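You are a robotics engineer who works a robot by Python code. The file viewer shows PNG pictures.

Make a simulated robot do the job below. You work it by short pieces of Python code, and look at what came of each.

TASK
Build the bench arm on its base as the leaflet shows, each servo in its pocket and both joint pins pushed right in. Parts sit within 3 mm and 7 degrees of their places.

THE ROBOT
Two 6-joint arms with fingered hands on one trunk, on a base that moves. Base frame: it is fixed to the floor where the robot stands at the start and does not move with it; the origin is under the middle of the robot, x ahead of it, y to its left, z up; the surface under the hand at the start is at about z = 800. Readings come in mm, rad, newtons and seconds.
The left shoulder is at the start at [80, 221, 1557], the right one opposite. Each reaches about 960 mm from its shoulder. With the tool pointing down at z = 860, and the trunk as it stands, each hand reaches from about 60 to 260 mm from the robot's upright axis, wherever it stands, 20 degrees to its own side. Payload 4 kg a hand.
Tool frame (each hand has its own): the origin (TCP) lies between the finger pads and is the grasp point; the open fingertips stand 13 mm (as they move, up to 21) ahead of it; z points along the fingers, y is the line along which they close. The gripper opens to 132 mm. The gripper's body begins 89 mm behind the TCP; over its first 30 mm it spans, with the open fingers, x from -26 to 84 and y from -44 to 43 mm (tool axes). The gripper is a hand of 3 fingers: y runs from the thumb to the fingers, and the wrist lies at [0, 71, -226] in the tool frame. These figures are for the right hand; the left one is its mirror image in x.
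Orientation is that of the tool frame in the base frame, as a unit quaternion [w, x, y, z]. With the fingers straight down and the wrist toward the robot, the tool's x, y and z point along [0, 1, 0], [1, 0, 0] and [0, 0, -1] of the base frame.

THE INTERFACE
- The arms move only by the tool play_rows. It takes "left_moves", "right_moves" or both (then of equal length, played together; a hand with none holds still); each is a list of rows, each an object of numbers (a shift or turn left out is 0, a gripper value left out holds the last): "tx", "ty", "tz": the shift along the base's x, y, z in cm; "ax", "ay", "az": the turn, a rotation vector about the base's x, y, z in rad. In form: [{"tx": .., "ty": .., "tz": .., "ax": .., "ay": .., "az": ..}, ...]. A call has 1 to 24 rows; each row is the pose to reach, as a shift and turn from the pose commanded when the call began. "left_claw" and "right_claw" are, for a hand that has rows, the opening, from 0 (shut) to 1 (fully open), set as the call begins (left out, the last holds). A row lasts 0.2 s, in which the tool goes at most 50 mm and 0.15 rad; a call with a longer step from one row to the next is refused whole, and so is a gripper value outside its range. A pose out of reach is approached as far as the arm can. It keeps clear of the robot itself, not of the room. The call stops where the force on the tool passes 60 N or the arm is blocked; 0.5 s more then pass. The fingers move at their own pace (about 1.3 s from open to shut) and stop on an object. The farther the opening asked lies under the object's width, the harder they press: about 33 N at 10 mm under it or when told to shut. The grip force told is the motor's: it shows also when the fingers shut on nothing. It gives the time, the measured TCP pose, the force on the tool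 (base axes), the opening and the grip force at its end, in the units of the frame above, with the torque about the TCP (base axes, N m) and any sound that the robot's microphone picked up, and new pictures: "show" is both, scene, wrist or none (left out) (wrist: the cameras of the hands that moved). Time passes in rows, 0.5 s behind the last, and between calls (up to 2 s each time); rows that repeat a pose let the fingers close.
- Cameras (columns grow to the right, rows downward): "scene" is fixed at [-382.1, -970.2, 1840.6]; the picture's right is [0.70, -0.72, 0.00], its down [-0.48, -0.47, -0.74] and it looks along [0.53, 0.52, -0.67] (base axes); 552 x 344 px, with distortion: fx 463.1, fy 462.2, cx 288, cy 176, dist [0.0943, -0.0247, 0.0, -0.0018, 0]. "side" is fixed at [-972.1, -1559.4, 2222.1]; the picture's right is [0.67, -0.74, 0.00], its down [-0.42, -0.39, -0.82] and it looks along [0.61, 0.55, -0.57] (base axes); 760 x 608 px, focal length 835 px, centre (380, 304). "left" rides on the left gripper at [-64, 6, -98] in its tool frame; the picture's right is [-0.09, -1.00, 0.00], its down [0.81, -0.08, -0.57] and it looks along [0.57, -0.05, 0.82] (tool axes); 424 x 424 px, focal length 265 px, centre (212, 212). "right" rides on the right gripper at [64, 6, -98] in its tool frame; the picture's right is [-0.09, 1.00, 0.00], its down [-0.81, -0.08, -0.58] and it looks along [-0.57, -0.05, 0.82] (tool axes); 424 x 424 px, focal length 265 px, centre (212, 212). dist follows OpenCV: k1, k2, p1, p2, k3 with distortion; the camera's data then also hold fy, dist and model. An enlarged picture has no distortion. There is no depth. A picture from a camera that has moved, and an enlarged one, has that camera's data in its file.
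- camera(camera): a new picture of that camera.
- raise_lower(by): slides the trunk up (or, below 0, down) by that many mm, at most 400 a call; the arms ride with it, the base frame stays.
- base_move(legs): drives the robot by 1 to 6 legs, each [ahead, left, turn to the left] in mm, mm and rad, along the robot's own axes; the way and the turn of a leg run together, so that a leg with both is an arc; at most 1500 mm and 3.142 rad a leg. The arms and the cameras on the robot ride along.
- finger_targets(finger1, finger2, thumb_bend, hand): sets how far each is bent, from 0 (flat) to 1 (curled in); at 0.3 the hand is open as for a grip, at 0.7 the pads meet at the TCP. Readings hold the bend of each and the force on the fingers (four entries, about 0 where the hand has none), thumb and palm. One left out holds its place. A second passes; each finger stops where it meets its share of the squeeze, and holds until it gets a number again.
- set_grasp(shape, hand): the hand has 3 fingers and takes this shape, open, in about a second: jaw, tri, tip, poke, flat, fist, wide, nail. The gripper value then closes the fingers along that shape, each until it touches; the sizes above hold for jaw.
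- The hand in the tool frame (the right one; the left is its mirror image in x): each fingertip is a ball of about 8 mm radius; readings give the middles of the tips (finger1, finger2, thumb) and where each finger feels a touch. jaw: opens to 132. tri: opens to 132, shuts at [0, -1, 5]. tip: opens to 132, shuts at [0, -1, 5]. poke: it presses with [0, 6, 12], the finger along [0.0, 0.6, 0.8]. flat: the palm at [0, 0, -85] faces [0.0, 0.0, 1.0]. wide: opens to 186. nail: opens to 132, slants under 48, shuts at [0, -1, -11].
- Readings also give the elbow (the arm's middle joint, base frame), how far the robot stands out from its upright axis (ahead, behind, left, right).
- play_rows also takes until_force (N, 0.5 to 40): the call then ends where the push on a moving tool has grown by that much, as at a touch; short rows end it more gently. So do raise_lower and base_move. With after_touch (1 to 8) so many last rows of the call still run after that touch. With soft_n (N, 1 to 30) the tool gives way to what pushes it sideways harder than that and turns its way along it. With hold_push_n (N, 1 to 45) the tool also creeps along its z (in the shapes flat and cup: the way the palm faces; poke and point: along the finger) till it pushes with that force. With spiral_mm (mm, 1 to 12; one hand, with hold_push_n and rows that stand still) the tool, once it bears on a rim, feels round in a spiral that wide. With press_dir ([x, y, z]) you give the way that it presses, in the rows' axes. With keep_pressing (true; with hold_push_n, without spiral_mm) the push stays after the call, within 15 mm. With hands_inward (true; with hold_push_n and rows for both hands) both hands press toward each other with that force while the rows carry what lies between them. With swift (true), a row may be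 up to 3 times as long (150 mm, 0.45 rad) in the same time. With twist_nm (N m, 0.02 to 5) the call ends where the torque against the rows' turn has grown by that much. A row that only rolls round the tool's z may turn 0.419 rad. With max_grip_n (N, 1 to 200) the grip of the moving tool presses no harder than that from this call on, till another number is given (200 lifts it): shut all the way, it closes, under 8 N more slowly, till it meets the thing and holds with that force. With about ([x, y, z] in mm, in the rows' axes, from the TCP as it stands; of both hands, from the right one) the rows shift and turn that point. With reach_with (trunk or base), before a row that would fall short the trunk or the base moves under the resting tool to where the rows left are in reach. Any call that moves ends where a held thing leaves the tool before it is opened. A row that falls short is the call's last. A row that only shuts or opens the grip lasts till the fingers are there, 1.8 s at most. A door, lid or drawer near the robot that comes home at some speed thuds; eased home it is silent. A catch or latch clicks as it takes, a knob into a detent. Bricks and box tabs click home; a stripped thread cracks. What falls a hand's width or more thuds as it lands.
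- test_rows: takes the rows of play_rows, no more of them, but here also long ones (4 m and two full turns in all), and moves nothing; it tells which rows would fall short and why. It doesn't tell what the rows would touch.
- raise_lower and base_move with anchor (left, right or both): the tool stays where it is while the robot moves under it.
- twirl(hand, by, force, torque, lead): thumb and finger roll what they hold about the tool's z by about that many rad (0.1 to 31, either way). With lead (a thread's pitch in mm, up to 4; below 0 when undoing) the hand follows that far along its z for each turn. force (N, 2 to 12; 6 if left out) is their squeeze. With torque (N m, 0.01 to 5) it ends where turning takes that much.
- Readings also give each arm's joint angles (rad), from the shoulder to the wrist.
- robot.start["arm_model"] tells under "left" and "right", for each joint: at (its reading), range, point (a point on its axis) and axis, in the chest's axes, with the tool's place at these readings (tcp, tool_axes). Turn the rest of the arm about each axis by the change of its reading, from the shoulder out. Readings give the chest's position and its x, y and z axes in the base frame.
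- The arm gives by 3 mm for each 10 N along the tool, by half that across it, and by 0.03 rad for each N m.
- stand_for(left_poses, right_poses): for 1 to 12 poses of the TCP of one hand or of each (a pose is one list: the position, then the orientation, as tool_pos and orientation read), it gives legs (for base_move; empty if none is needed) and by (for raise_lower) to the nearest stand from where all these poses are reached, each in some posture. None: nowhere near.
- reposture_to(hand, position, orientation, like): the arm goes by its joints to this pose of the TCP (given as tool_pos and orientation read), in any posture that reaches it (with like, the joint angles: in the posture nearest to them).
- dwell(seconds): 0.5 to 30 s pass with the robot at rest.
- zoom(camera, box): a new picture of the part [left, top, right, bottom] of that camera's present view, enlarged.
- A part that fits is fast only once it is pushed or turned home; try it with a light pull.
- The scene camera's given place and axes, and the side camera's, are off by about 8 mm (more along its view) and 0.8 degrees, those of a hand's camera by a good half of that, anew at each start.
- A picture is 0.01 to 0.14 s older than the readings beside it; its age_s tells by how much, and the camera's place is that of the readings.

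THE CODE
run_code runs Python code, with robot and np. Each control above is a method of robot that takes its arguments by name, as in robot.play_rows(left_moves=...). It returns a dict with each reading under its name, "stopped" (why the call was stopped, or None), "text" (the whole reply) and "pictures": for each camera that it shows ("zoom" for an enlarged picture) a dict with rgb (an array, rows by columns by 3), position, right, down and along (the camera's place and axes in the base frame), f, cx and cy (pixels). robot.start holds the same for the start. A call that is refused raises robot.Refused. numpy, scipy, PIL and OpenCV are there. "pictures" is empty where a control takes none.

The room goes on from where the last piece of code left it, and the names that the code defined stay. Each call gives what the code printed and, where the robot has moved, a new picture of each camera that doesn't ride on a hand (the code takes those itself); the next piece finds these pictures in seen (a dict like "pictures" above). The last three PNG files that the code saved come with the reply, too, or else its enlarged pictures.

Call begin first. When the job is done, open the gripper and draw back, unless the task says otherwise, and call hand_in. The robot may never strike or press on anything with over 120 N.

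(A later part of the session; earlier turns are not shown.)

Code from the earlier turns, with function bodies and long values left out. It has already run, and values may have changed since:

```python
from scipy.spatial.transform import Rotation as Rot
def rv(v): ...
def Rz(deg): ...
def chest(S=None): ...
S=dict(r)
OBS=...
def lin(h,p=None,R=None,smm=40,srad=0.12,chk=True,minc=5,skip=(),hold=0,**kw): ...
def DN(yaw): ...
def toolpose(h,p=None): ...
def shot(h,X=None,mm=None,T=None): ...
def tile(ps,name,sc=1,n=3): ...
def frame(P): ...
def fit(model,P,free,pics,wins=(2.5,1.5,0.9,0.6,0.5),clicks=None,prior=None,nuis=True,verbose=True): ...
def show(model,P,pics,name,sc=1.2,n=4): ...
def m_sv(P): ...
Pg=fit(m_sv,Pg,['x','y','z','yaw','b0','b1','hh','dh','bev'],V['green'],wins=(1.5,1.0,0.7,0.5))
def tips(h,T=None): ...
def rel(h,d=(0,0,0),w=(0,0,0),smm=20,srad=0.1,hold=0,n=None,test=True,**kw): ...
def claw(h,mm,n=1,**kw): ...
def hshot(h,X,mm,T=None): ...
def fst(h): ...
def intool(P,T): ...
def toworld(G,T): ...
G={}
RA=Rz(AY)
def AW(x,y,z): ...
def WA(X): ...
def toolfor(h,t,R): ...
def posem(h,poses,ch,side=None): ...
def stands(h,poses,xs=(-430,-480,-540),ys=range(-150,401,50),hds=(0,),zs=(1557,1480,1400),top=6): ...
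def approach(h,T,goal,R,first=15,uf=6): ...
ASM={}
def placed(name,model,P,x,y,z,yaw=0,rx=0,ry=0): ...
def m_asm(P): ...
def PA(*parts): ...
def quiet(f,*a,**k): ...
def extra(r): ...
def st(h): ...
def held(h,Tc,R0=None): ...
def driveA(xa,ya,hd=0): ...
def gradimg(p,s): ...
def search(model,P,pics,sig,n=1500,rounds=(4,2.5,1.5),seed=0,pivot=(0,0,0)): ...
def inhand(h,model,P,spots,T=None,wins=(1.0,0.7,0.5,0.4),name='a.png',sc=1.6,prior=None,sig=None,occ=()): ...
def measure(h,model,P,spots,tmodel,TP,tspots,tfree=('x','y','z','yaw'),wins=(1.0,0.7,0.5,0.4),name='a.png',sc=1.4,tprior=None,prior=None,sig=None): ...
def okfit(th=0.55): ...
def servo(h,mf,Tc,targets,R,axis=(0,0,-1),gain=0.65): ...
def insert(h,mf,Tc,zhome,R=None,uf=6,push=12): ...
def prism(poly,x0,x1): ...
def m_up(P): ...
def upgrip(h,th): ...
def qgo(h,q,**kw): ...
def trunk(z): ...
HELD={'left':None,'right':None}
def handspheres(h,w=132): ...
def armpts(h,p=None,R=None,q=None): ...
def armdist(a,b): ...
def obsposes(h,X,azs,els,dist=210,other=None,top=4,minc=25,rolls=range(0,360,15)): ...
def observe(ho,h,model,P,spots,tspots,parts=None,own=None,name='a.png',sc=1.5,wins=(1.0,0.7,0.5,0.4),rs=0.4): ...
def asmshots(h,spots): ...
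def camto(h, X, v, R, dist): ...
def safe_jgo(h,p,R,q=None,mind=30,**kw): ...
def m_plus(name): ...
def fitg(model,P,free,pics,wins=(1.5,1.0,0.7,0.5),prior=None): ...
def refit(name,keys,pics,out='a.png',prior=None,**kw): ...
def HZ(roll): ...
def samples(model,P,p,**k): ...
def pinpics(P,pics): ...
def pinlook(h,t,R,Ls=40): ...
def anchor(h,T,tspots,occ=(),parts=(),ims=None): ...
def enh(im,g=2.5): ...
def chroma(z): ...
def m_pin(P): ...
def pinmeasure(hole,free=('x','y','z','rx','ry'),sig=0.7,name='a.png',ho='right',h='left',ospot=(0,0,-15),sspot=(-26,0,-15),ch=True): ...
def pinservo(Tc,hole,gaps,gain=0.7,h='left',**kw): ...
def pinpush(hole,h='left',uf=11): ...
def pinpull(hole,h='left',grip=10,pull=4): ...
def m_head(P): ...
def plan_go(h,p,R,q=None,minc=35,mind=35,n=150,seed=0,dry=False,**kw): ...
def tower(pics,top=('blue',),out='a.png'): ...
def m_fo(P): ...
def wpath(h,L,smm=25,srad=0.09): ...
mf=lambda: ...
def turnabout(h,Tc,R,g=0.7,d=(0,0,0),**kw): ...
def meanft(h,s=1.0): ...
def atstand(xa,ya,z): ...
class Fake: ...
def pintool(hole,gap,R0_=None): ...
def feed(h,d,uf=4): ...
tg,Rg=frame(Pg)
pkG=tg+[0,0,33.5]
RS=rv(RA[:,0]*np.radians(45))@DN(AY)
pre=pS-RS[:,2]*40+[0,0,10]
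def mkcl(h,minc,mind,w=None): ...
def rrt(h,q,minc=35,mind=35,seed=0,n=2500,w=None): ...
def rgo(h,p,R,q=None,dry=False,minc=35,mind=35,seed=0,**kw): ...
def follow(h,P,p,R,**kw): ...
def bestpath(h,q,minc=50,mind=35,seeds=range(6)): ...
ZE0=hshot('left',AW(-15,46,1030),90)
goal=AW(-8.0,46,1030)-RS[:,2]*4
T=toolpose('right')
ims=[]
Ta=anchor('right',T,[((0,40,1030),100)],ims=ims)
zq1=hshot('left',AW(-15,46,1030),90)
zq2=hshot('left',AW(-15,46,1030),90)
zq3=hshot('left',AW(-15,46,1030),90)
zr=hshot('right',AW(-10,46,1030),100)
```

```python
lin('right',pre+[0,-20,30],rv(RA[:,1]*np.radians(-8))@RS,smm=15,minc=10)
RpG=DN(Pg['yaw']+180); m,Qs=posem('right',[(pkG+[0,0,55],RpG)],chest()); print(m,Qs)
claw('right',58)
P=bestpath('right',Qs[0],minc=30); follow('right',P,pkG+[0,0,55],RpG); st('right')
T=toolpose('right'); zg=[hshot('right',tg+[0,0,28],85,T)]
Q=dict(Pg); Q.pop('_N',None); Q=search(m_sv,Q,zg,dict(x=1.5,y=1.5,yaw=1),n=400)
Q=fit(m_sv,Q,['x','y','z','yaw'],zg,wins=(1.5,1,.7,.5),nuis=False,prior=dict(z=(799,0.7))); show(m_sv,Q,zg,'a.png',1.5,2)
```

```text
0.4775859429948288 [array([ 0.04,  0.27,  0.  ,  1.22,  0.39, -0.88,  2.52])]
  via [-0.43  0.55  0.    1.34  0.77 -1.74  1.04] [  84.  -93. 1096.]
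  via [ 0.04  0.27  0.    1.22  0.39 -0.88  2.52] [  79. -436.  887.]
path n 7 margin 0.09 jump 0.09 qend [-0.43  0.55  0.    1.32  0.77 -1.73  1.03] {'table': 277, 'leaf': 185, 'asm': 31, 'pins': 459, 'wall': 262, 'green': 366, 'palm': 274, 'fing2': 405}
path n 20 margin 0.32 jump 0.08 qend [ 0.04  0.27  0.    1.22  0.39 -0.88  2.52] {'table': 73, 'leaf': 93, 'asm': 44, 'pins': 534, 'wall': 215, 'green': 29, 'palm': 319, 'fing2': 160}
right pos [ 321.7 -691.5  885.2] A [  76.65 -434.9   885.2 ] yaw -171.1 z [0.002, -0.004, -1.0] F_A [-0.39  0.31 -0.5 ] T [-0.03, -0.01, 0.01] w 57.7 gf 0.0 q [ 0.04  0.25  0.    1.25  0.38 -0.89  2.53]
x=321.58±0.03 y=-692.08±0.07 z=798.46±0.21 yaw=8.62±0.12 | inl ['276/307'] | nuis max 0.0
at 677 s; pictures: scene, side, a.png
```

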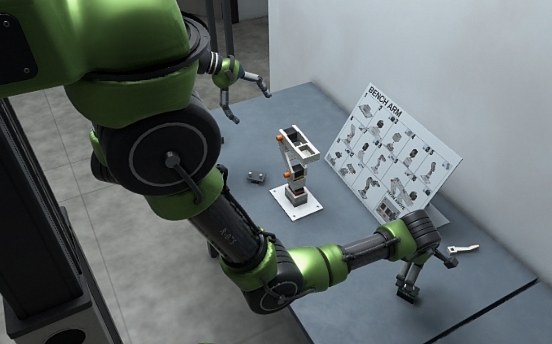

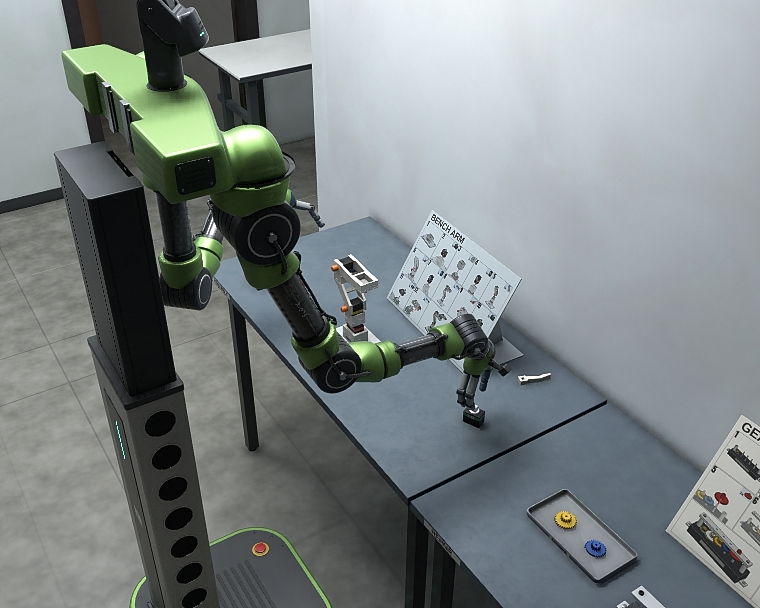

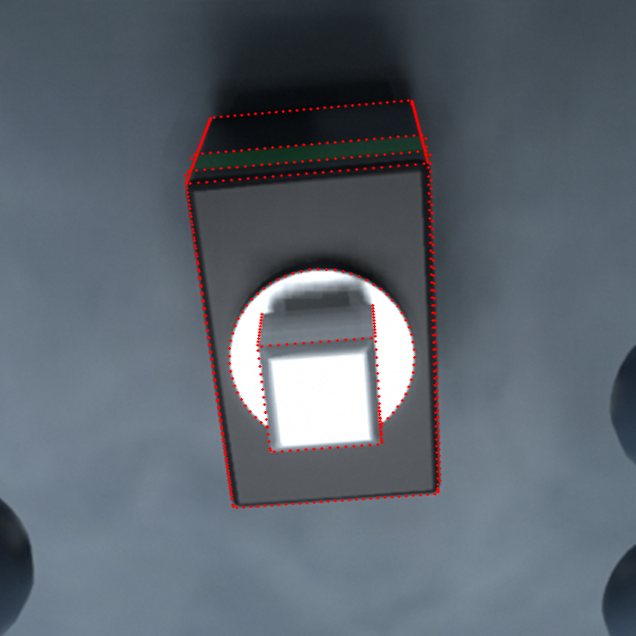

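```python
Pg.update({k:Q[k] for k in('x','y','z','yaw')}); tg,Rg=frame(Pg); RpG=DN(Pg['yaw']+180)
approach('right',T,tg+[0,0,35],RpG,first=25,uf=5)
T=toolpose('right'); G['right']=intool(Pg,T); sp_sv=[((0,0,28),70)]
Q,zs=inhand('right',m_sv,Pg,sp_sv,T=T,sig=1.0)
e=G['right'][0]-[0,0,35]; print(e)
if np.abs(e).max()>0.7: rel('right',T[1]@e*0.8,hold=2); T=toolpose('right'); G['right']=intool(Pg,T); Q,zs=inhand('right',m_sv,Pg,sp_sv,T=T,sig=1.0)
```

```text
approach [ -0.22  -0.66 -51.6 ] [ 0.24  0.1  -0.27]
right pos [ 320.5 -694.4  834.8] A [  76.23 -438.01  834.8 ] yaw -170.9 z [-0.004, 0.001, -1.0] F_A [ 0.1   0.03 -0.8 ] T [0.04, -0.03, 0.01] w 57.7 gf 0.0 q [ 0.04  0.3   0.    1.03  0.44 -0.74  2.44]
x=-0.45±0.11 y=-1.02±0.13 z=0.46±0.14 yaw=0.21±0.15 rx=-0.12±0.18 ry=0.08±0.18 | inl ['268/278'] | nuis max 0.0
  in tool [ 0.09 -0.3  36.12] axes [[0.002, -1.0, -0.004], [-1.0, -0.002, 0.002], [-0.002, 0.004, -1.0]]
[ 0.09 -0.3   1.12]
x=-0.91±0.10 y=-0.26±0.13 z=0.15±0.14 yaw=0.16±0.15 rx=-0.05±0.19 ry=0.03±0.18 | inl ['266/275'] | nuis max 0.0
  in tool [-0.    0.81 35.08] axes [[0.002, -1.0, -0.004], [-1.0, -0.002, 0.002], [-0.002, 0.004, -1.0]]
at 680 s; pictures: scene, side, a.png
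```

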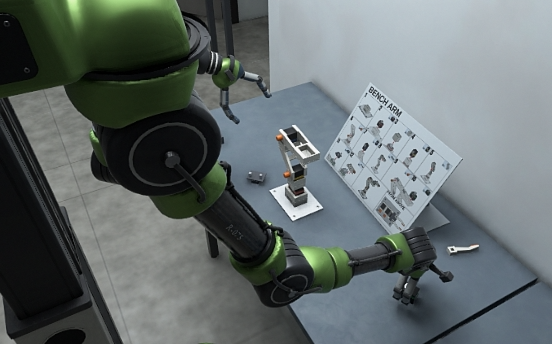

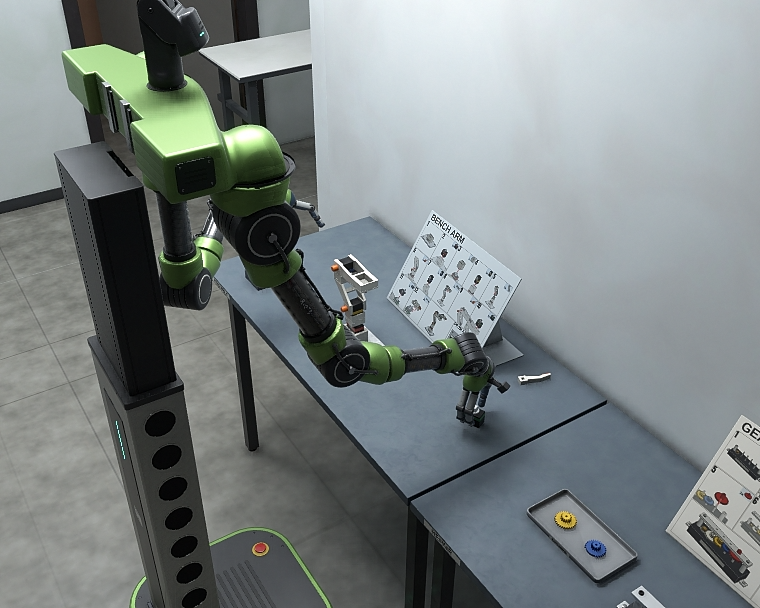

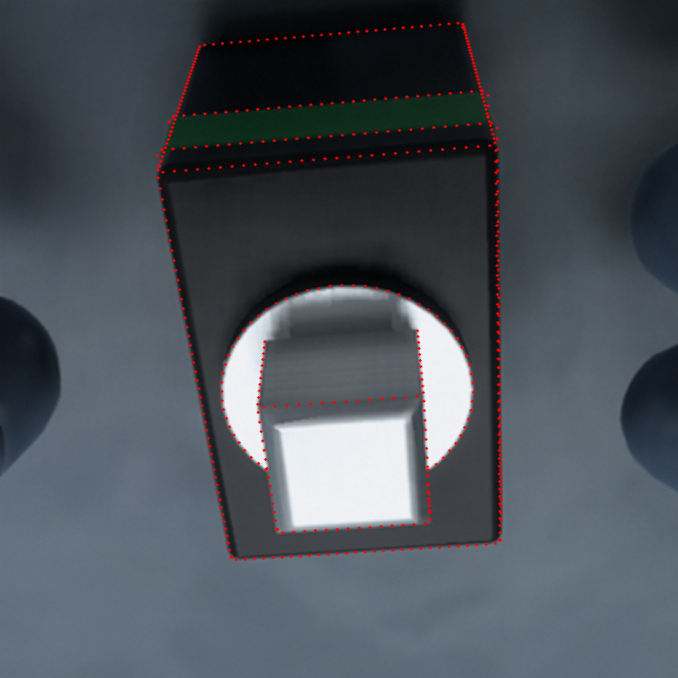

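```python
claw('right',36,1); claw('right',0,1,max_grip_n=22); claw('right',0,2); fst('right')
rel('right',[0,0,20],smm=5); rel('right',[0,0,60],smm=20,hold=2); st('right'); fst('right')
Q,zs=inhand('right',m_sv,Pg,sp_sv,sig=1.5)
OBS.pop('green'); HELD['right']=np.array([[0,y,z,19.] for y in(-10,10) for z in(14,30)])
tG=np.array([0.0,-49.8,1019.3]); pp,Rq=toolfor('right',AW(tG[0],tG[1],1075),RA); m,Qs=posem('right',[(pp,Rq)],chest()); print(WA(pp),m,Qs)
P=bestpath('right',Qs[0],minc=30)
```

```text
fingers [10.2, 10.7, 0.0, 0.1, 20.8, 0.0] [[12.5, 20.3, 4.7], [-11.9, 20.7, 5.3], [-0.6, -20.9, 2.9]] w 27.6 gf 22.0 F [0.2, -0.4, -0.4]
right pos [ 321.4 -693.5  915.1] A [  76.87 -436.91  915.1 ] yaw -170.9 z [-0.004, 0.001, -1.0] F_A [-0.12  0.07 -0.8 ] T [0.0, -0.01, 0.0] w 27.6 gf 22.2 q [ 0.04  0.24  0.    1.34  0.36 -0.98  2.57]
  fingers [10.2, 10.6, 0.1, 0.0, 20.6, 0.0] [[12.6, 19.8, 5.0], [-11.9, 20.7, 5.3], [-0.6, -20.9, 2.9]] w 27.6 gf 22.2 F [-0.1, 0.1, -0.8]
x=1.53±0.12 y=-0.13±0.09 z=0.83±0.14 yaw=-0.16±0.18 rx=-0.32±0.13 ry=-1.71±0.18 | inl ['221/232'] | nuis max 0.0
  in tool [ 0.13 -0.72 34.25] axes [[0.004, -1.0, -0.01], [-0.999, -0.005, 0.032], [-0.032, 0.009, -0.999]]
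[   0.37  -50.   1109.25] 0.5288493010360749 [array([-0.79,  0.55,  0.  ,  1.44, -0.45, -1.48, -2.44])]
  via [-0.75  0.59  0.    1.47 -0.45 -1.47 -2.1 ] [  34.  -23. 1148.]
  via [-0.79  0.55  0.    1.44 -0.45 -1.48 -2.44] [   2.  -50. 1109.]
at 686 s; pictures: scene, side, a.png
```

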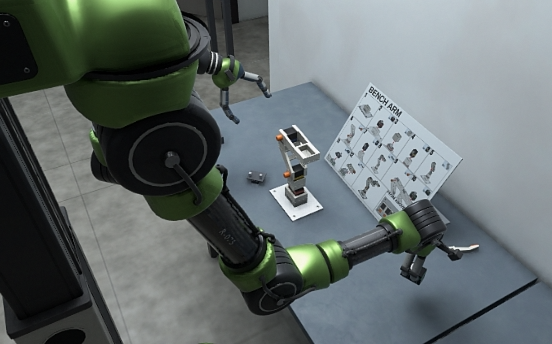

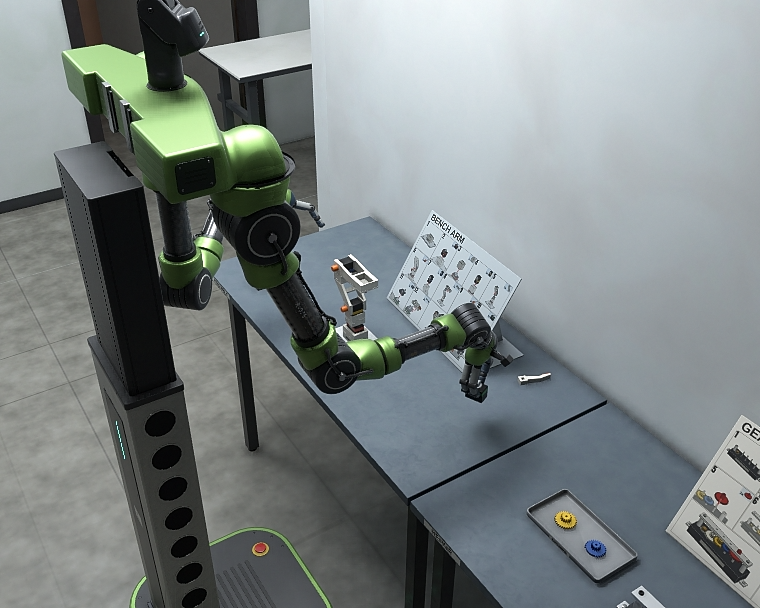

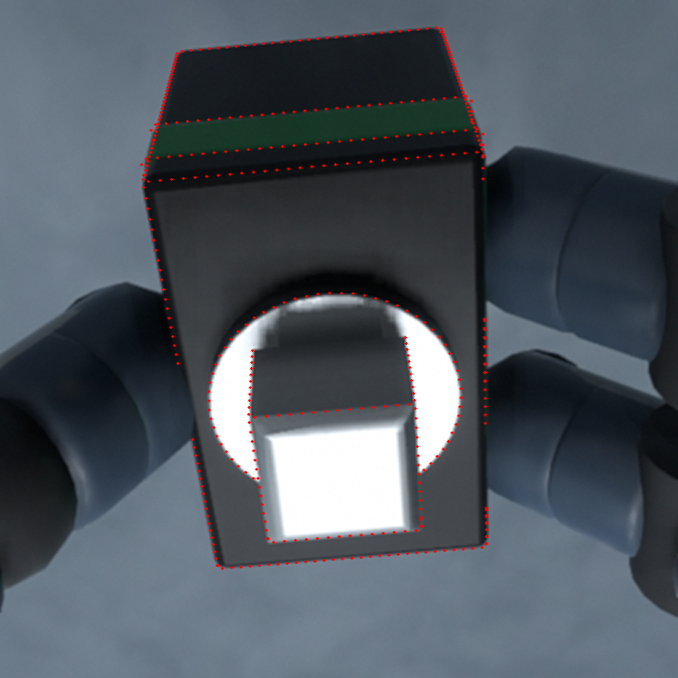

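```python
pp,Rq=toolfor('right',AW(tG[0],tG[1],1115),RA); m,Qs=posem('right',[(pp,Rq)],chest()); print(WA(pp),m,Qs)
P=bestpath('right',Qs[0],minc=55); follow('right',P,pp,Rq); fst('right')
mf=lambda: measure('right',m_sv,Pg,sp_sv,m_asm,PA('fore'),[((0,-45,1035),100)],sc=1.45)
Q,zs=inhand('right',m_sv,Pg,sp_sv,sig=1.5)
pp,Rq=toolfor('right',AW(tG[0],tG[1],1075),RA); lin('right',pp,Rq,smm=12,hold=2)
Tc=mf()
```

```text
[   0.37  -50.   1149.25] 0.4426301515774991 [array([-0.79,  0.59,  0.  ,  1.49, -0.44, -1.56, -2.48])]
  via [-0.41  0.46  0.    1.47 -0.   -1.25  0.59] [ 233. -206. 1176.]
  via [-0.79  0.59  0.    1.49 -0.44 -1.56 -2.48] [   2.  -50. 1149.]
path n 23 margin 0.52 jump 0.09 qend [-0.41  0.47  0.    1.45  0.   -1.24  0.59] {'table': 81, 'leaf': 55, 'asm': 184, 'pins': 669, 'wall': 119, 'palm': 466, 'fing2': 165}
path n 31 margin 0.44 jump 0.10 qend [-0.78  0.59  0.    1.51 -0.44 -1.57 -2.49] {'table': 302, 'leaf': 106, 'asm': 56, 'pins': 477, 'wall': 121, 'palm': 303, 'fing2': 383}
  fingers [9.4, 10.0, 0.1, 0.1, 19.4, 0.0] [[11.8, 19.3, 4.0], [-11.9, 20.7, 5.3], [-0.6, -20.9, 2.9]] w 26.6 gf 22.3 F [0.1, 0.6, -0.5]
x=-0.29±0.11 y=-0.16±0.09 z=-0.48±0.16 yaw=0.03±0.18 rx=-0.34±0.14 ry=0.83±0.17 | inl ['218/230'] | nuis max 0.0
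  in tool [ 0.3  -0.45 34.73] axes [[0.004, -1.0, -0.015], [-1.0, -0.004, 0.017], [-0.017, 0.015, -1.0]]
x=-0.00±0.11 y=-0.04±0.09 z=-0.01±0.15 yaw=-0.05±0.17 rx=-0.07±0.14 ry=0.01±0.17 | inl ['215/230'] | nuis max 0.0
  in tool [ 0.33 -0.44 34.74] axes [[0.005, -1.0, -0.017], [-1.0, -0.005, 0.017], [-0.017, 0.017, -1.0]]
x=0.58±0.15 y=2.06±0.08 z=-1.60±0.32 yaw=0.02±0.13 | inl ['157/179'] | nuis max 0.0
  held in A: [   2.    -51.21 1076.38] rot(deg, A axes) [0.24 0.13 0.12]
at 701 s; pictures: scene, side, a.png
```

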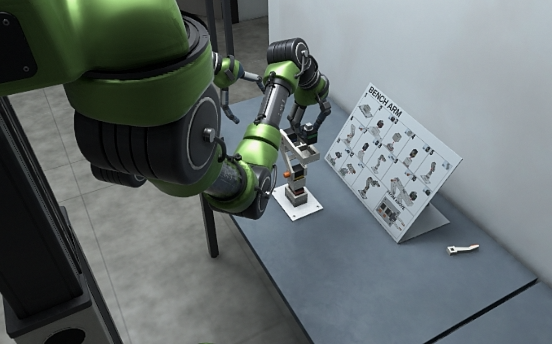

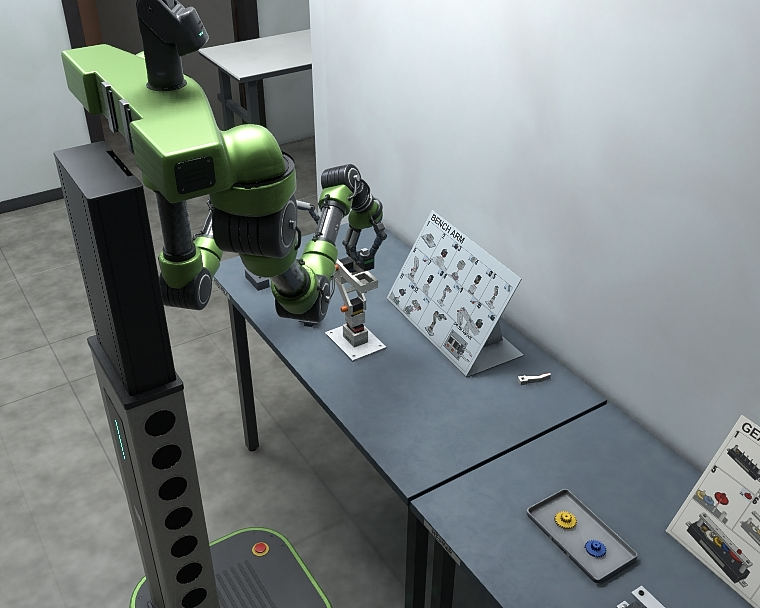

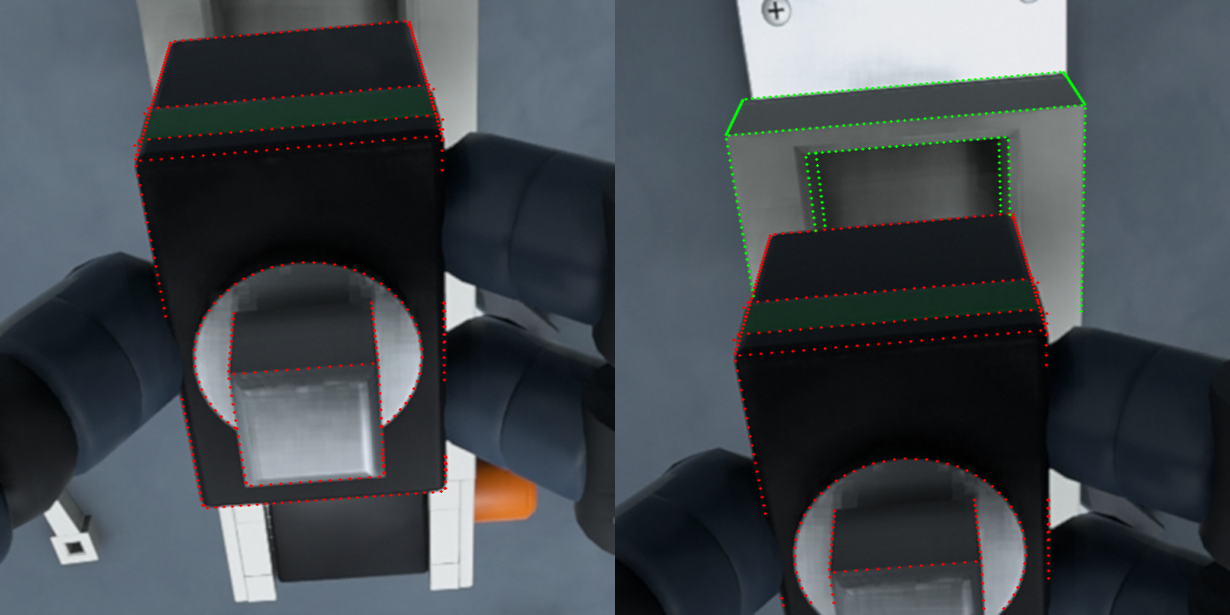

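```python
RF_=frame(dict(ASM['fore'][1]))[1]; RT=RA@Rz(-0.3)
Tc=servo('right',mf,Tc,[AW(tG[0],tG[1],z) for z in(1058,1047,1043)],RT); st('right')
T2=observe('left','right',m_sv,Pg,[((0,0,20),85)],[((0,-30,1030),110)],parts=('fore','blue'),name='b.png')
```

```text
held A [   0.93  -49.99 1058.14] rot [ 0.11 -0.19 -0.07] inl [" ['213/230'] ", " ['170/180'] "]
  held A [  -0.1   -48.97 1046.45] rot [ 0.66  0.64 -0.12] inl [" ['212/237'] ", " ['179/210'] "]
  held A [  -0.28  -48.78 1043.02] rot [-0.48  0.37 -0.22] inl [" ['212/236'] ", " ['190/226'] "]
right pos [ 345.  -298.1 1075.9] A [  -1.65  -48.67 1075.9 ] yaw 165.0 z [-0.01, 0.003, -1.0] F_A [-0.19 -0.05 -0.7 ] T [-0.01, -0.01, -0.03] w 26.7 gf 22.0 q [-0.8   0.51  0.    1.41 -0.48 -1.42 -2.4 ]
x=1.70±0.18 y=-2.44±0.46 z=0.40±0.15 yaw=0.34±0.20 rx=-0.22±0.17 ry=-0.11±0.14 | inl ['167/219'] | nuis max 0.0
x=1.27±0.11 y=-3.00±0.26 z=-0.54±0.12 yaw=0.05±0.04 | inl ['451/523'] | nuis max 0.0
  held in A: [  -0.45  -47.52 1042.54] rot(deg, A axes) [-0.7   0.27 -0.3 ]
at 704 s; pictures: scene, side, a.png, b.png
```

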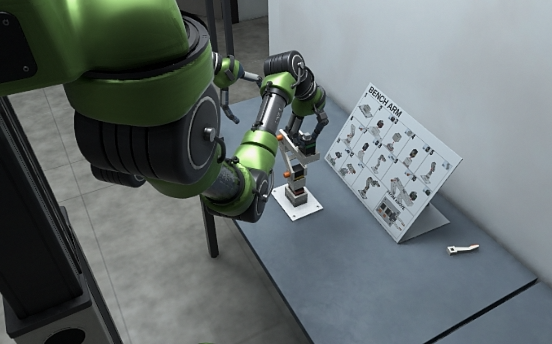

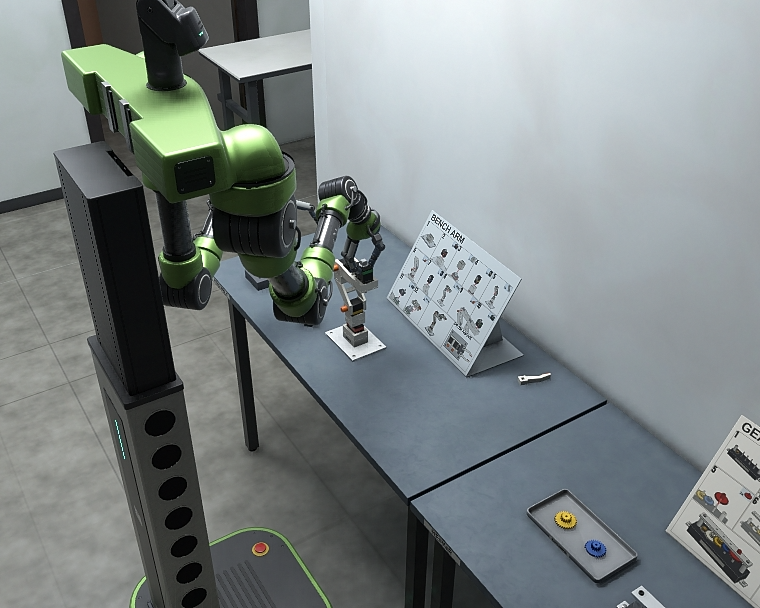

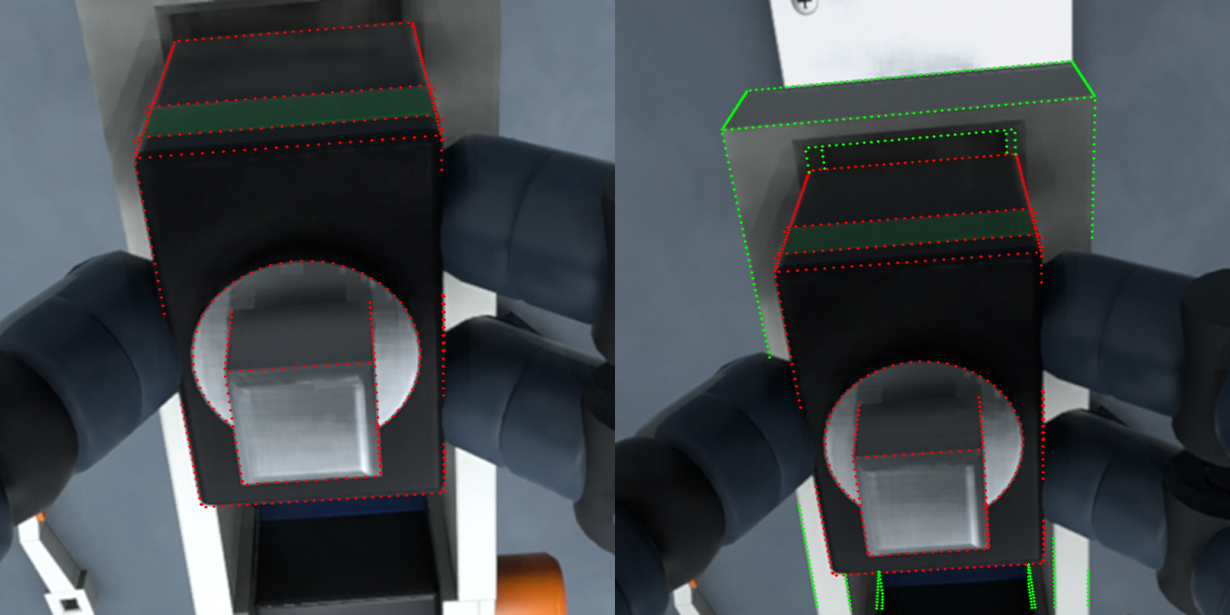

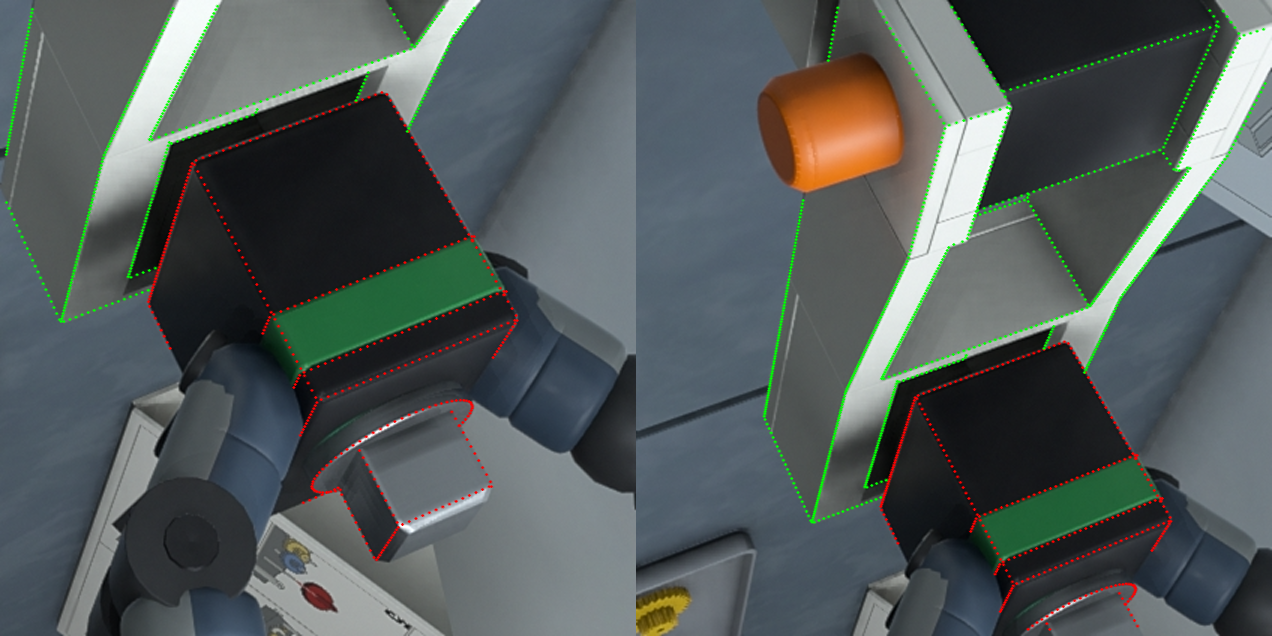

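```python
Tc=servo('right',mf,Tc,[AW(tG[0],tG[1]-0.2,1041.5)],RT)
z0=toworld(G['right'],Tc)[0][2]
rel('right',[0,0,-9],smm=1.5,until_force=4); st('right'); meanft('right'); Tc=quiet(mf); held('right',Tc)
```

```text
held A [  -0.03  -49.3  1042.1 ] rot [ 0.23 -0.03  0.34] inl [" ['213/237'] ", " ['187/226'] "]
right pos [ 346.1 -297.8 1066.4] A [  -0.67  -48.1  1066.4 ] yaw 165.6 z [0.001, 0.011, -1.0] F_A [ 0.36  0.2  -1.2 ] T [-0.03, 0.05, 0.04] w 26.7 gf 22.3 q [-0.8   0.49  0.    1.41 -0.47 -1.38 -2.39]
  meanF_A [-0.06 -0.14 -0.77] T_A [0.0, 0.0, 0.0]
  held A [  -0.31  -50.31 1032.99] rot [-0.04  0.05 -0.21] inl [" ['204/231'] ", " ['194/249'] "]
at 708 s; pictures: scene, side, a.png
```

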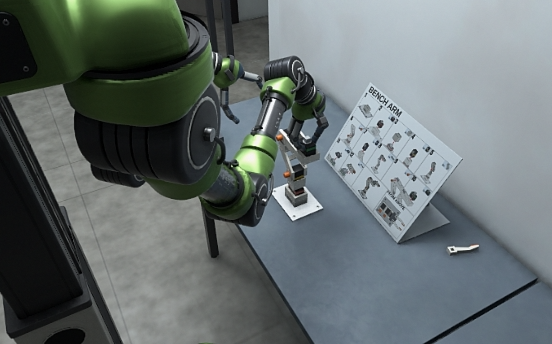

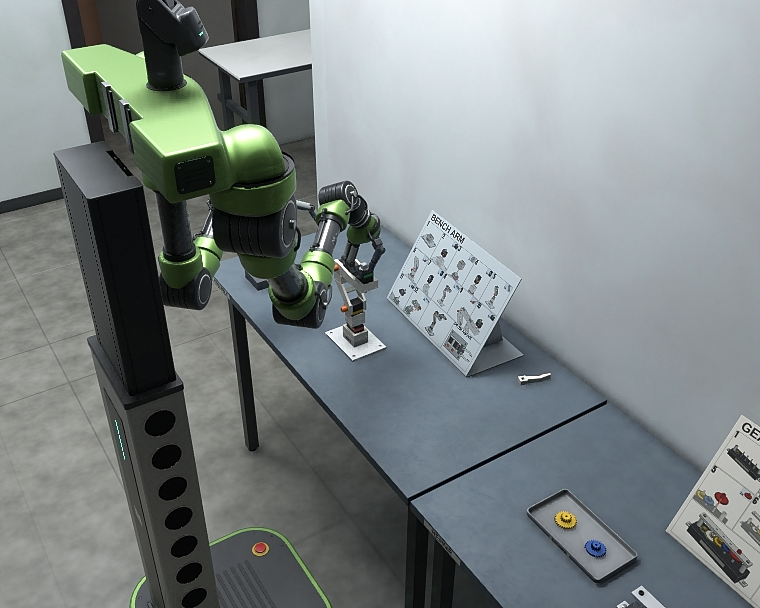

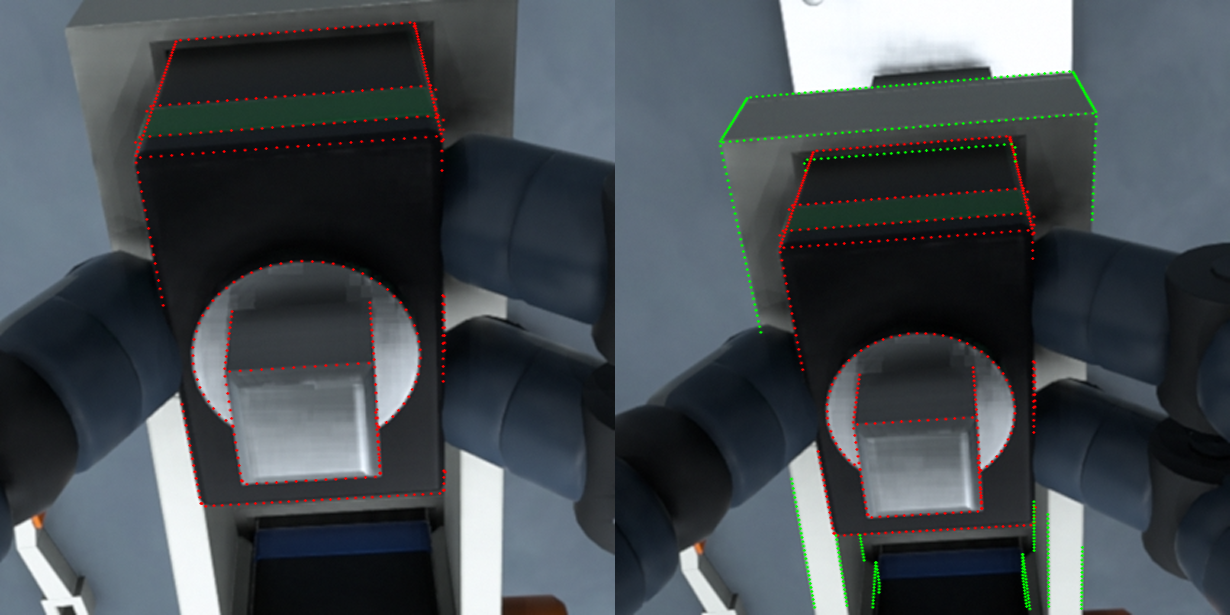

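```python
za=hshot('left',AW(0,-45,1035),100)
rel('right',[0,0,-17],smm=1.5,until_force=5); st('right'); meanft('right'); fst('right'); Tc=quiet(mf); held('right',Tc)
zb=hshot('left',AW(0,-45,1035),100); tile([za,zb],'b.png',1.5)
```

```text
>> stopped in row 12 (right hand): the force on the tool changed by as much as was asked; the commanded pose now lies on the row's line, as far along as the tool got
STOPPED stopped in row 12 (right hand): the force on the tool changed by as much as was asked; the commanded pose now lies on the row's line, as far along as the tool got
right pos [ 346.2 -299.9 1053. ] A [  -0.03  -50.1  1053.  ] yaw 165.6 z [0.001, 0.011, -1.0] F_A [-0.35 -1.02  0.6 ] T [0.03, 0.05, 0.01] w 27.1 gf 22.1 q [-0.8   0.49  0.    1.38 -0.48 -1.35 -2.37]
  meanF_A [-0.14 -0.78  1.81] T_A [-0.01, -0.003, 0.01]
  fingers [9.7, 11.3, 0.1, 0.0, 22.6, 0.0] [[11.8, 19.3, 4.0], [-12.4, 19.3, 5.5], [-0.6, -20.9, 2.9]] w 27.0 gf 21.7 F [0.1, -0.2, 2.1]
  held A [  -0.2   -49.92 1018.9 ] rot [ 0.33  0.24 -0.01] inl [" ['172/193'] ", " ['219/309'] "]
at 712 s; pictures: scene, side, a.png, b.png
```

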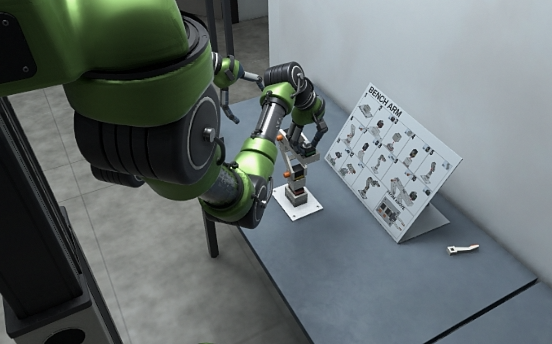

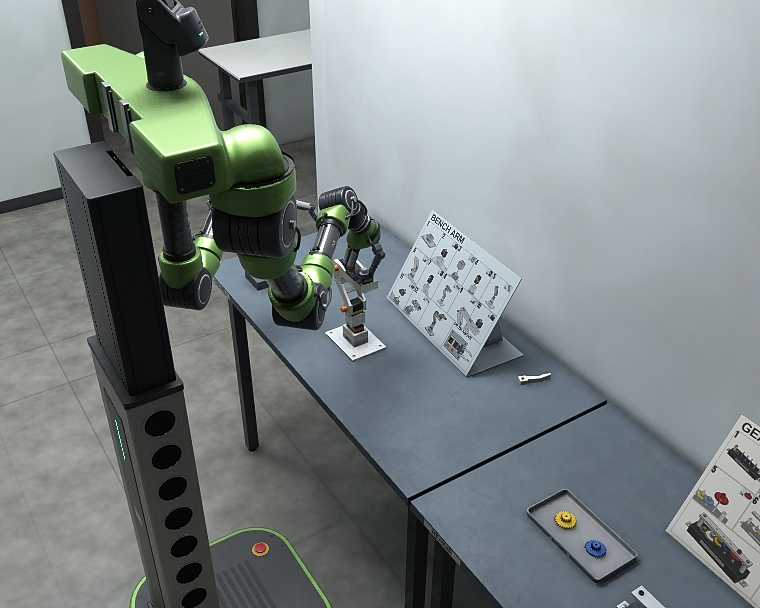

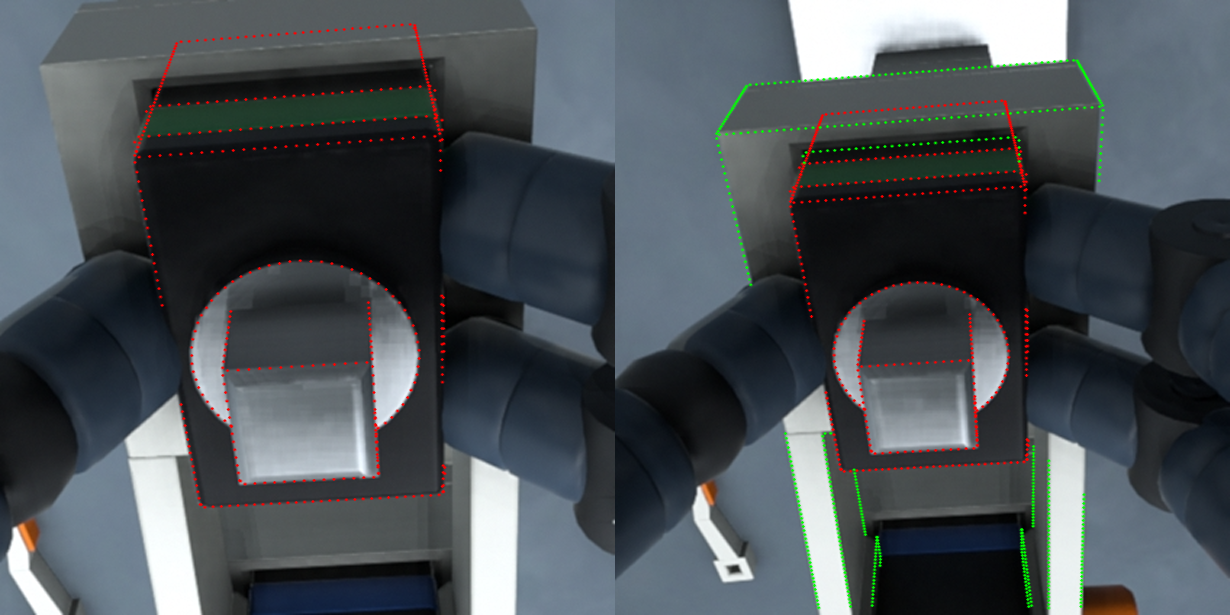

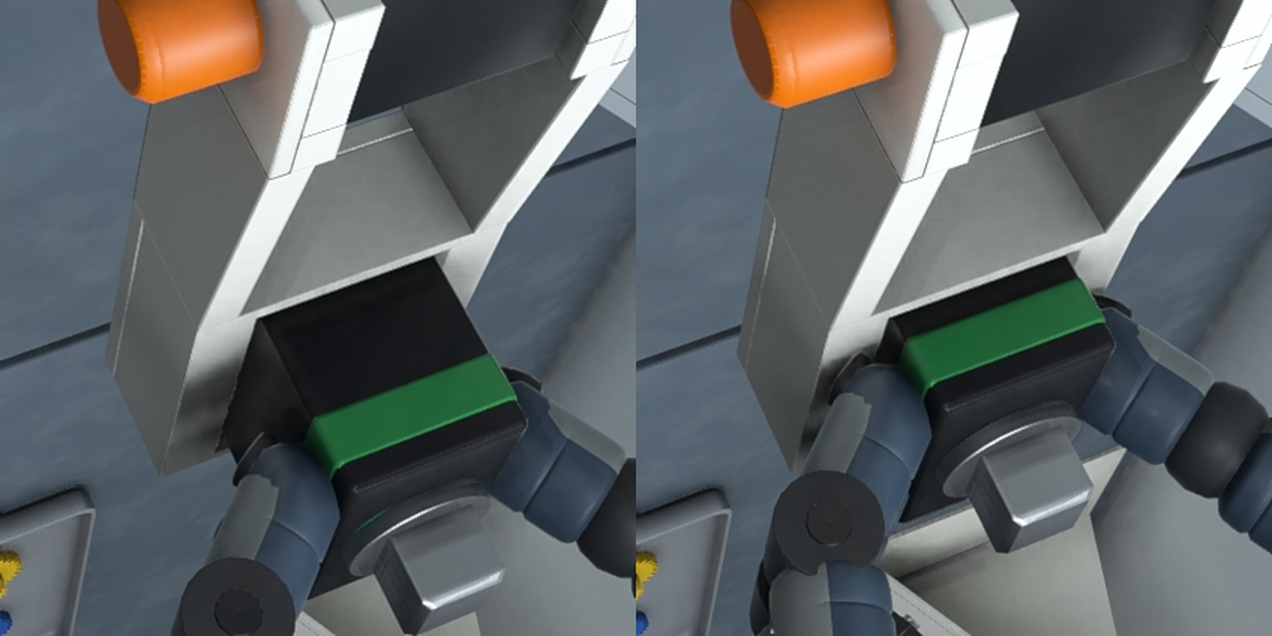

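```python
r=rel('right',[0,0,-9],smm=0.8,until_force=10); print(r.get('heard')); st('right'); fst('right'); zc=hshot('left',AW(0,-45,1035),100); Tc=quiet(mf); held('right',Tc)
tile([zb,zc],'b.png',1.5); print(S.get('right_touch'))
```

```text
>> stopped in row 10 (right hand): the force on the tool changed by as much as was asked; the commanded pose now lies on the row's line, as far along as the tool got
STOPPED stopped in row 10 (right hand): the force on the tool changed by as much as was asked; the commanded pose now lies on the row's line, as far along as the tool got
None
right pos [ 346.4 -299.  1051.7] A [  -0.07  -49.18 1051.7 ] yaw 165.6 z [0.003, 0.01, -1.0] F_A [-0.36 -2.16  3.3 ] T [0.01, -0.04, 0.0] w 27.4 gf 22.3 q [-0.8   0.48  0.    1.38 -0.48 -1.35 -2.37]
  fingers [10.2, 11.7, 0.1, 0.0, 23.6, 0.0] [[11.8, 19.3, 4.0], [-11.8, 19.1, 3.5], [-0.6, -20.9, 2.9]] w 27.4 gf 22.3 F [-0.9, -2.0, 3.3]
  held A [  -0.16  -49.75 1018.94] rot [ 0.36  0.32 -0.01] inl [" ['168/194'] ", " ['207/305'] "]
[[11.9, 15.1, 4.3], [-10.8, 15.0, 3.3], [-0.5, -17.0, 4.4]]
at 715 s; pictures: scene, side, a.png, b.png
```

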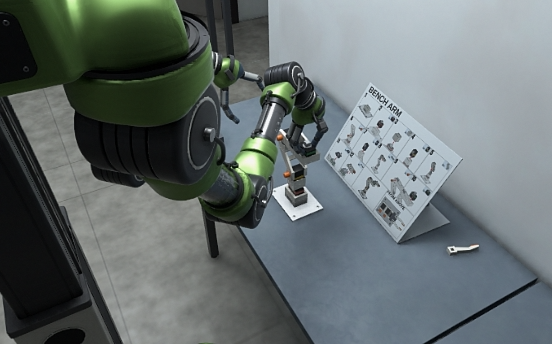

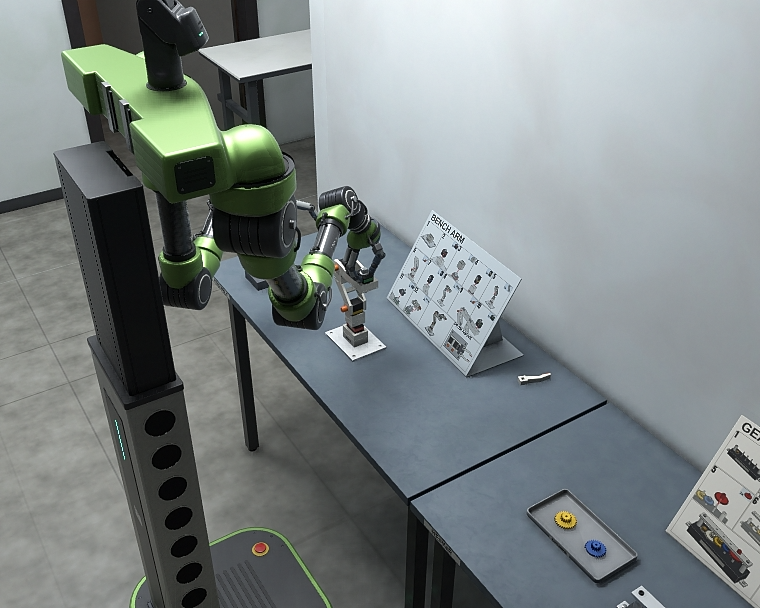

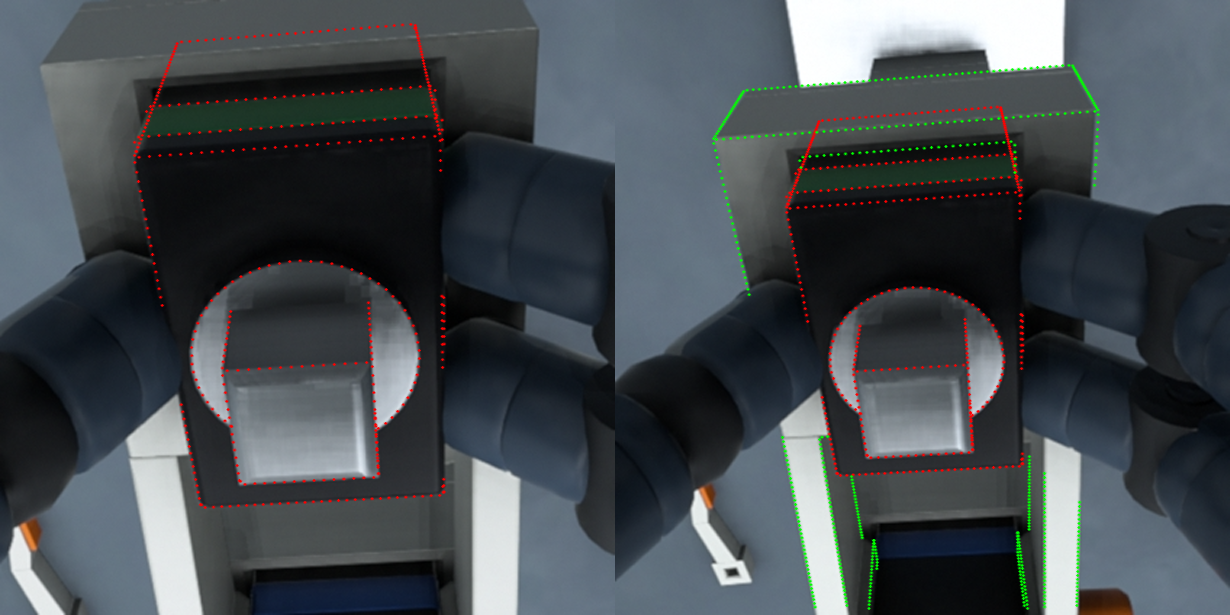

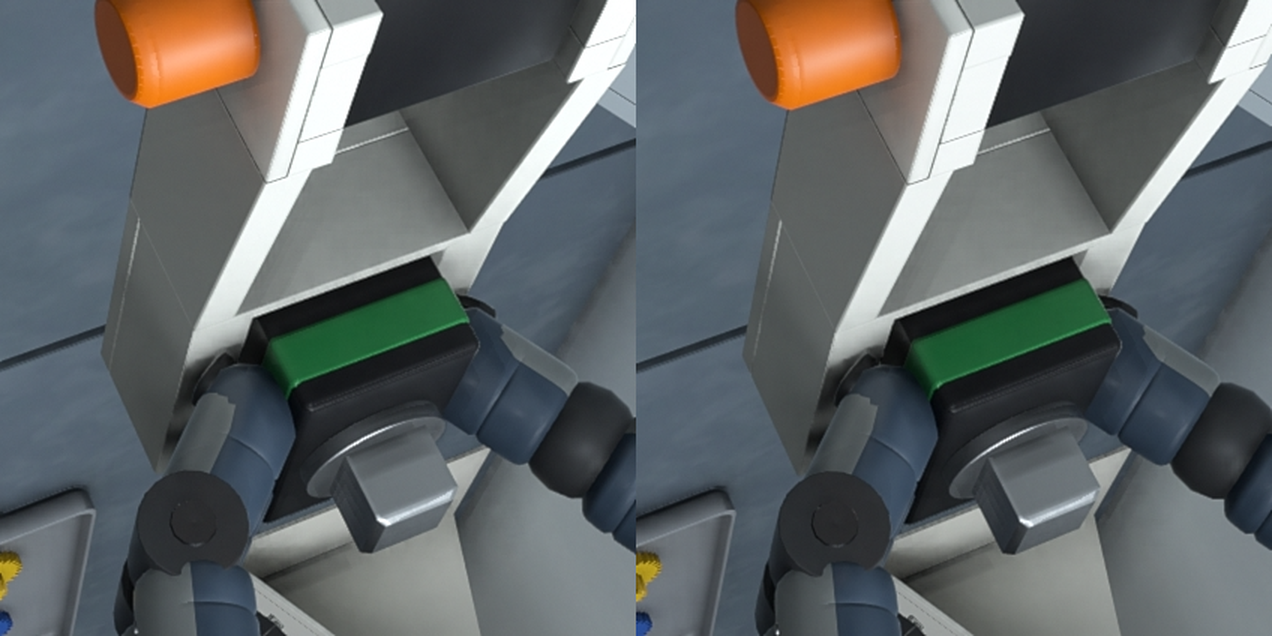

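```python
r=rel('right',RA@[0,-1.0,-10],smm=0.8,until_force=12); print(r.get('heard')); st('right'); fst('right'); zc=hshot('left',AW(0,-45,1035),100); Tc=quiet(mf); held('right',Tc)
tile([zb,zc],'b.png',1.5); print(S.get('right_touch'))
```

```text
>> stopped in row 11 (right hand): the force on the tool changed by as much as was asked; the commanded pose now lies on the row's line, as far along as the tool got
STOPPED stopped in row 11 (right hand): the force on the tool changed by as much as was asked; the commanded pose now lies on the row's line, as far along as the tool got
None
right pos [ 346.5 -298.9 1051.7] A [   0.    -49.06 1051.7 ] yaw 165.6 z [0.008, 0.009, -1.0] F_A [-0.48 -2.09  3.8 ] T [0.01, 0.01, -0.01] w 27.1 gf 21.7 q [-0.8   0.48  0.    1.39 -0.48 -1.35 -2.37]
  fingers [10.4, 11.2, 0.0, 0.0, 22.7, 0.0] [[11.8, 19.3, 4.0], [-11.8, 19.1, 3.5], [-0.6, -20.9, 2.9]] w 27.1 gf 21.7 F [-1.0, -1.9, 3.8]
  held A [  -0.34  -49.81 1019.02] rot [ 0.25  0.51 -0.05] inl [" ['169/193'] ", " ['227/306'] "]
[[12.5, 14.6, 4.4], [-11.1, 15.2, 4.9], [-0.5, -15.9, 4.2]]
at 717 s; pictures: scene, side, a.png, b.png
```

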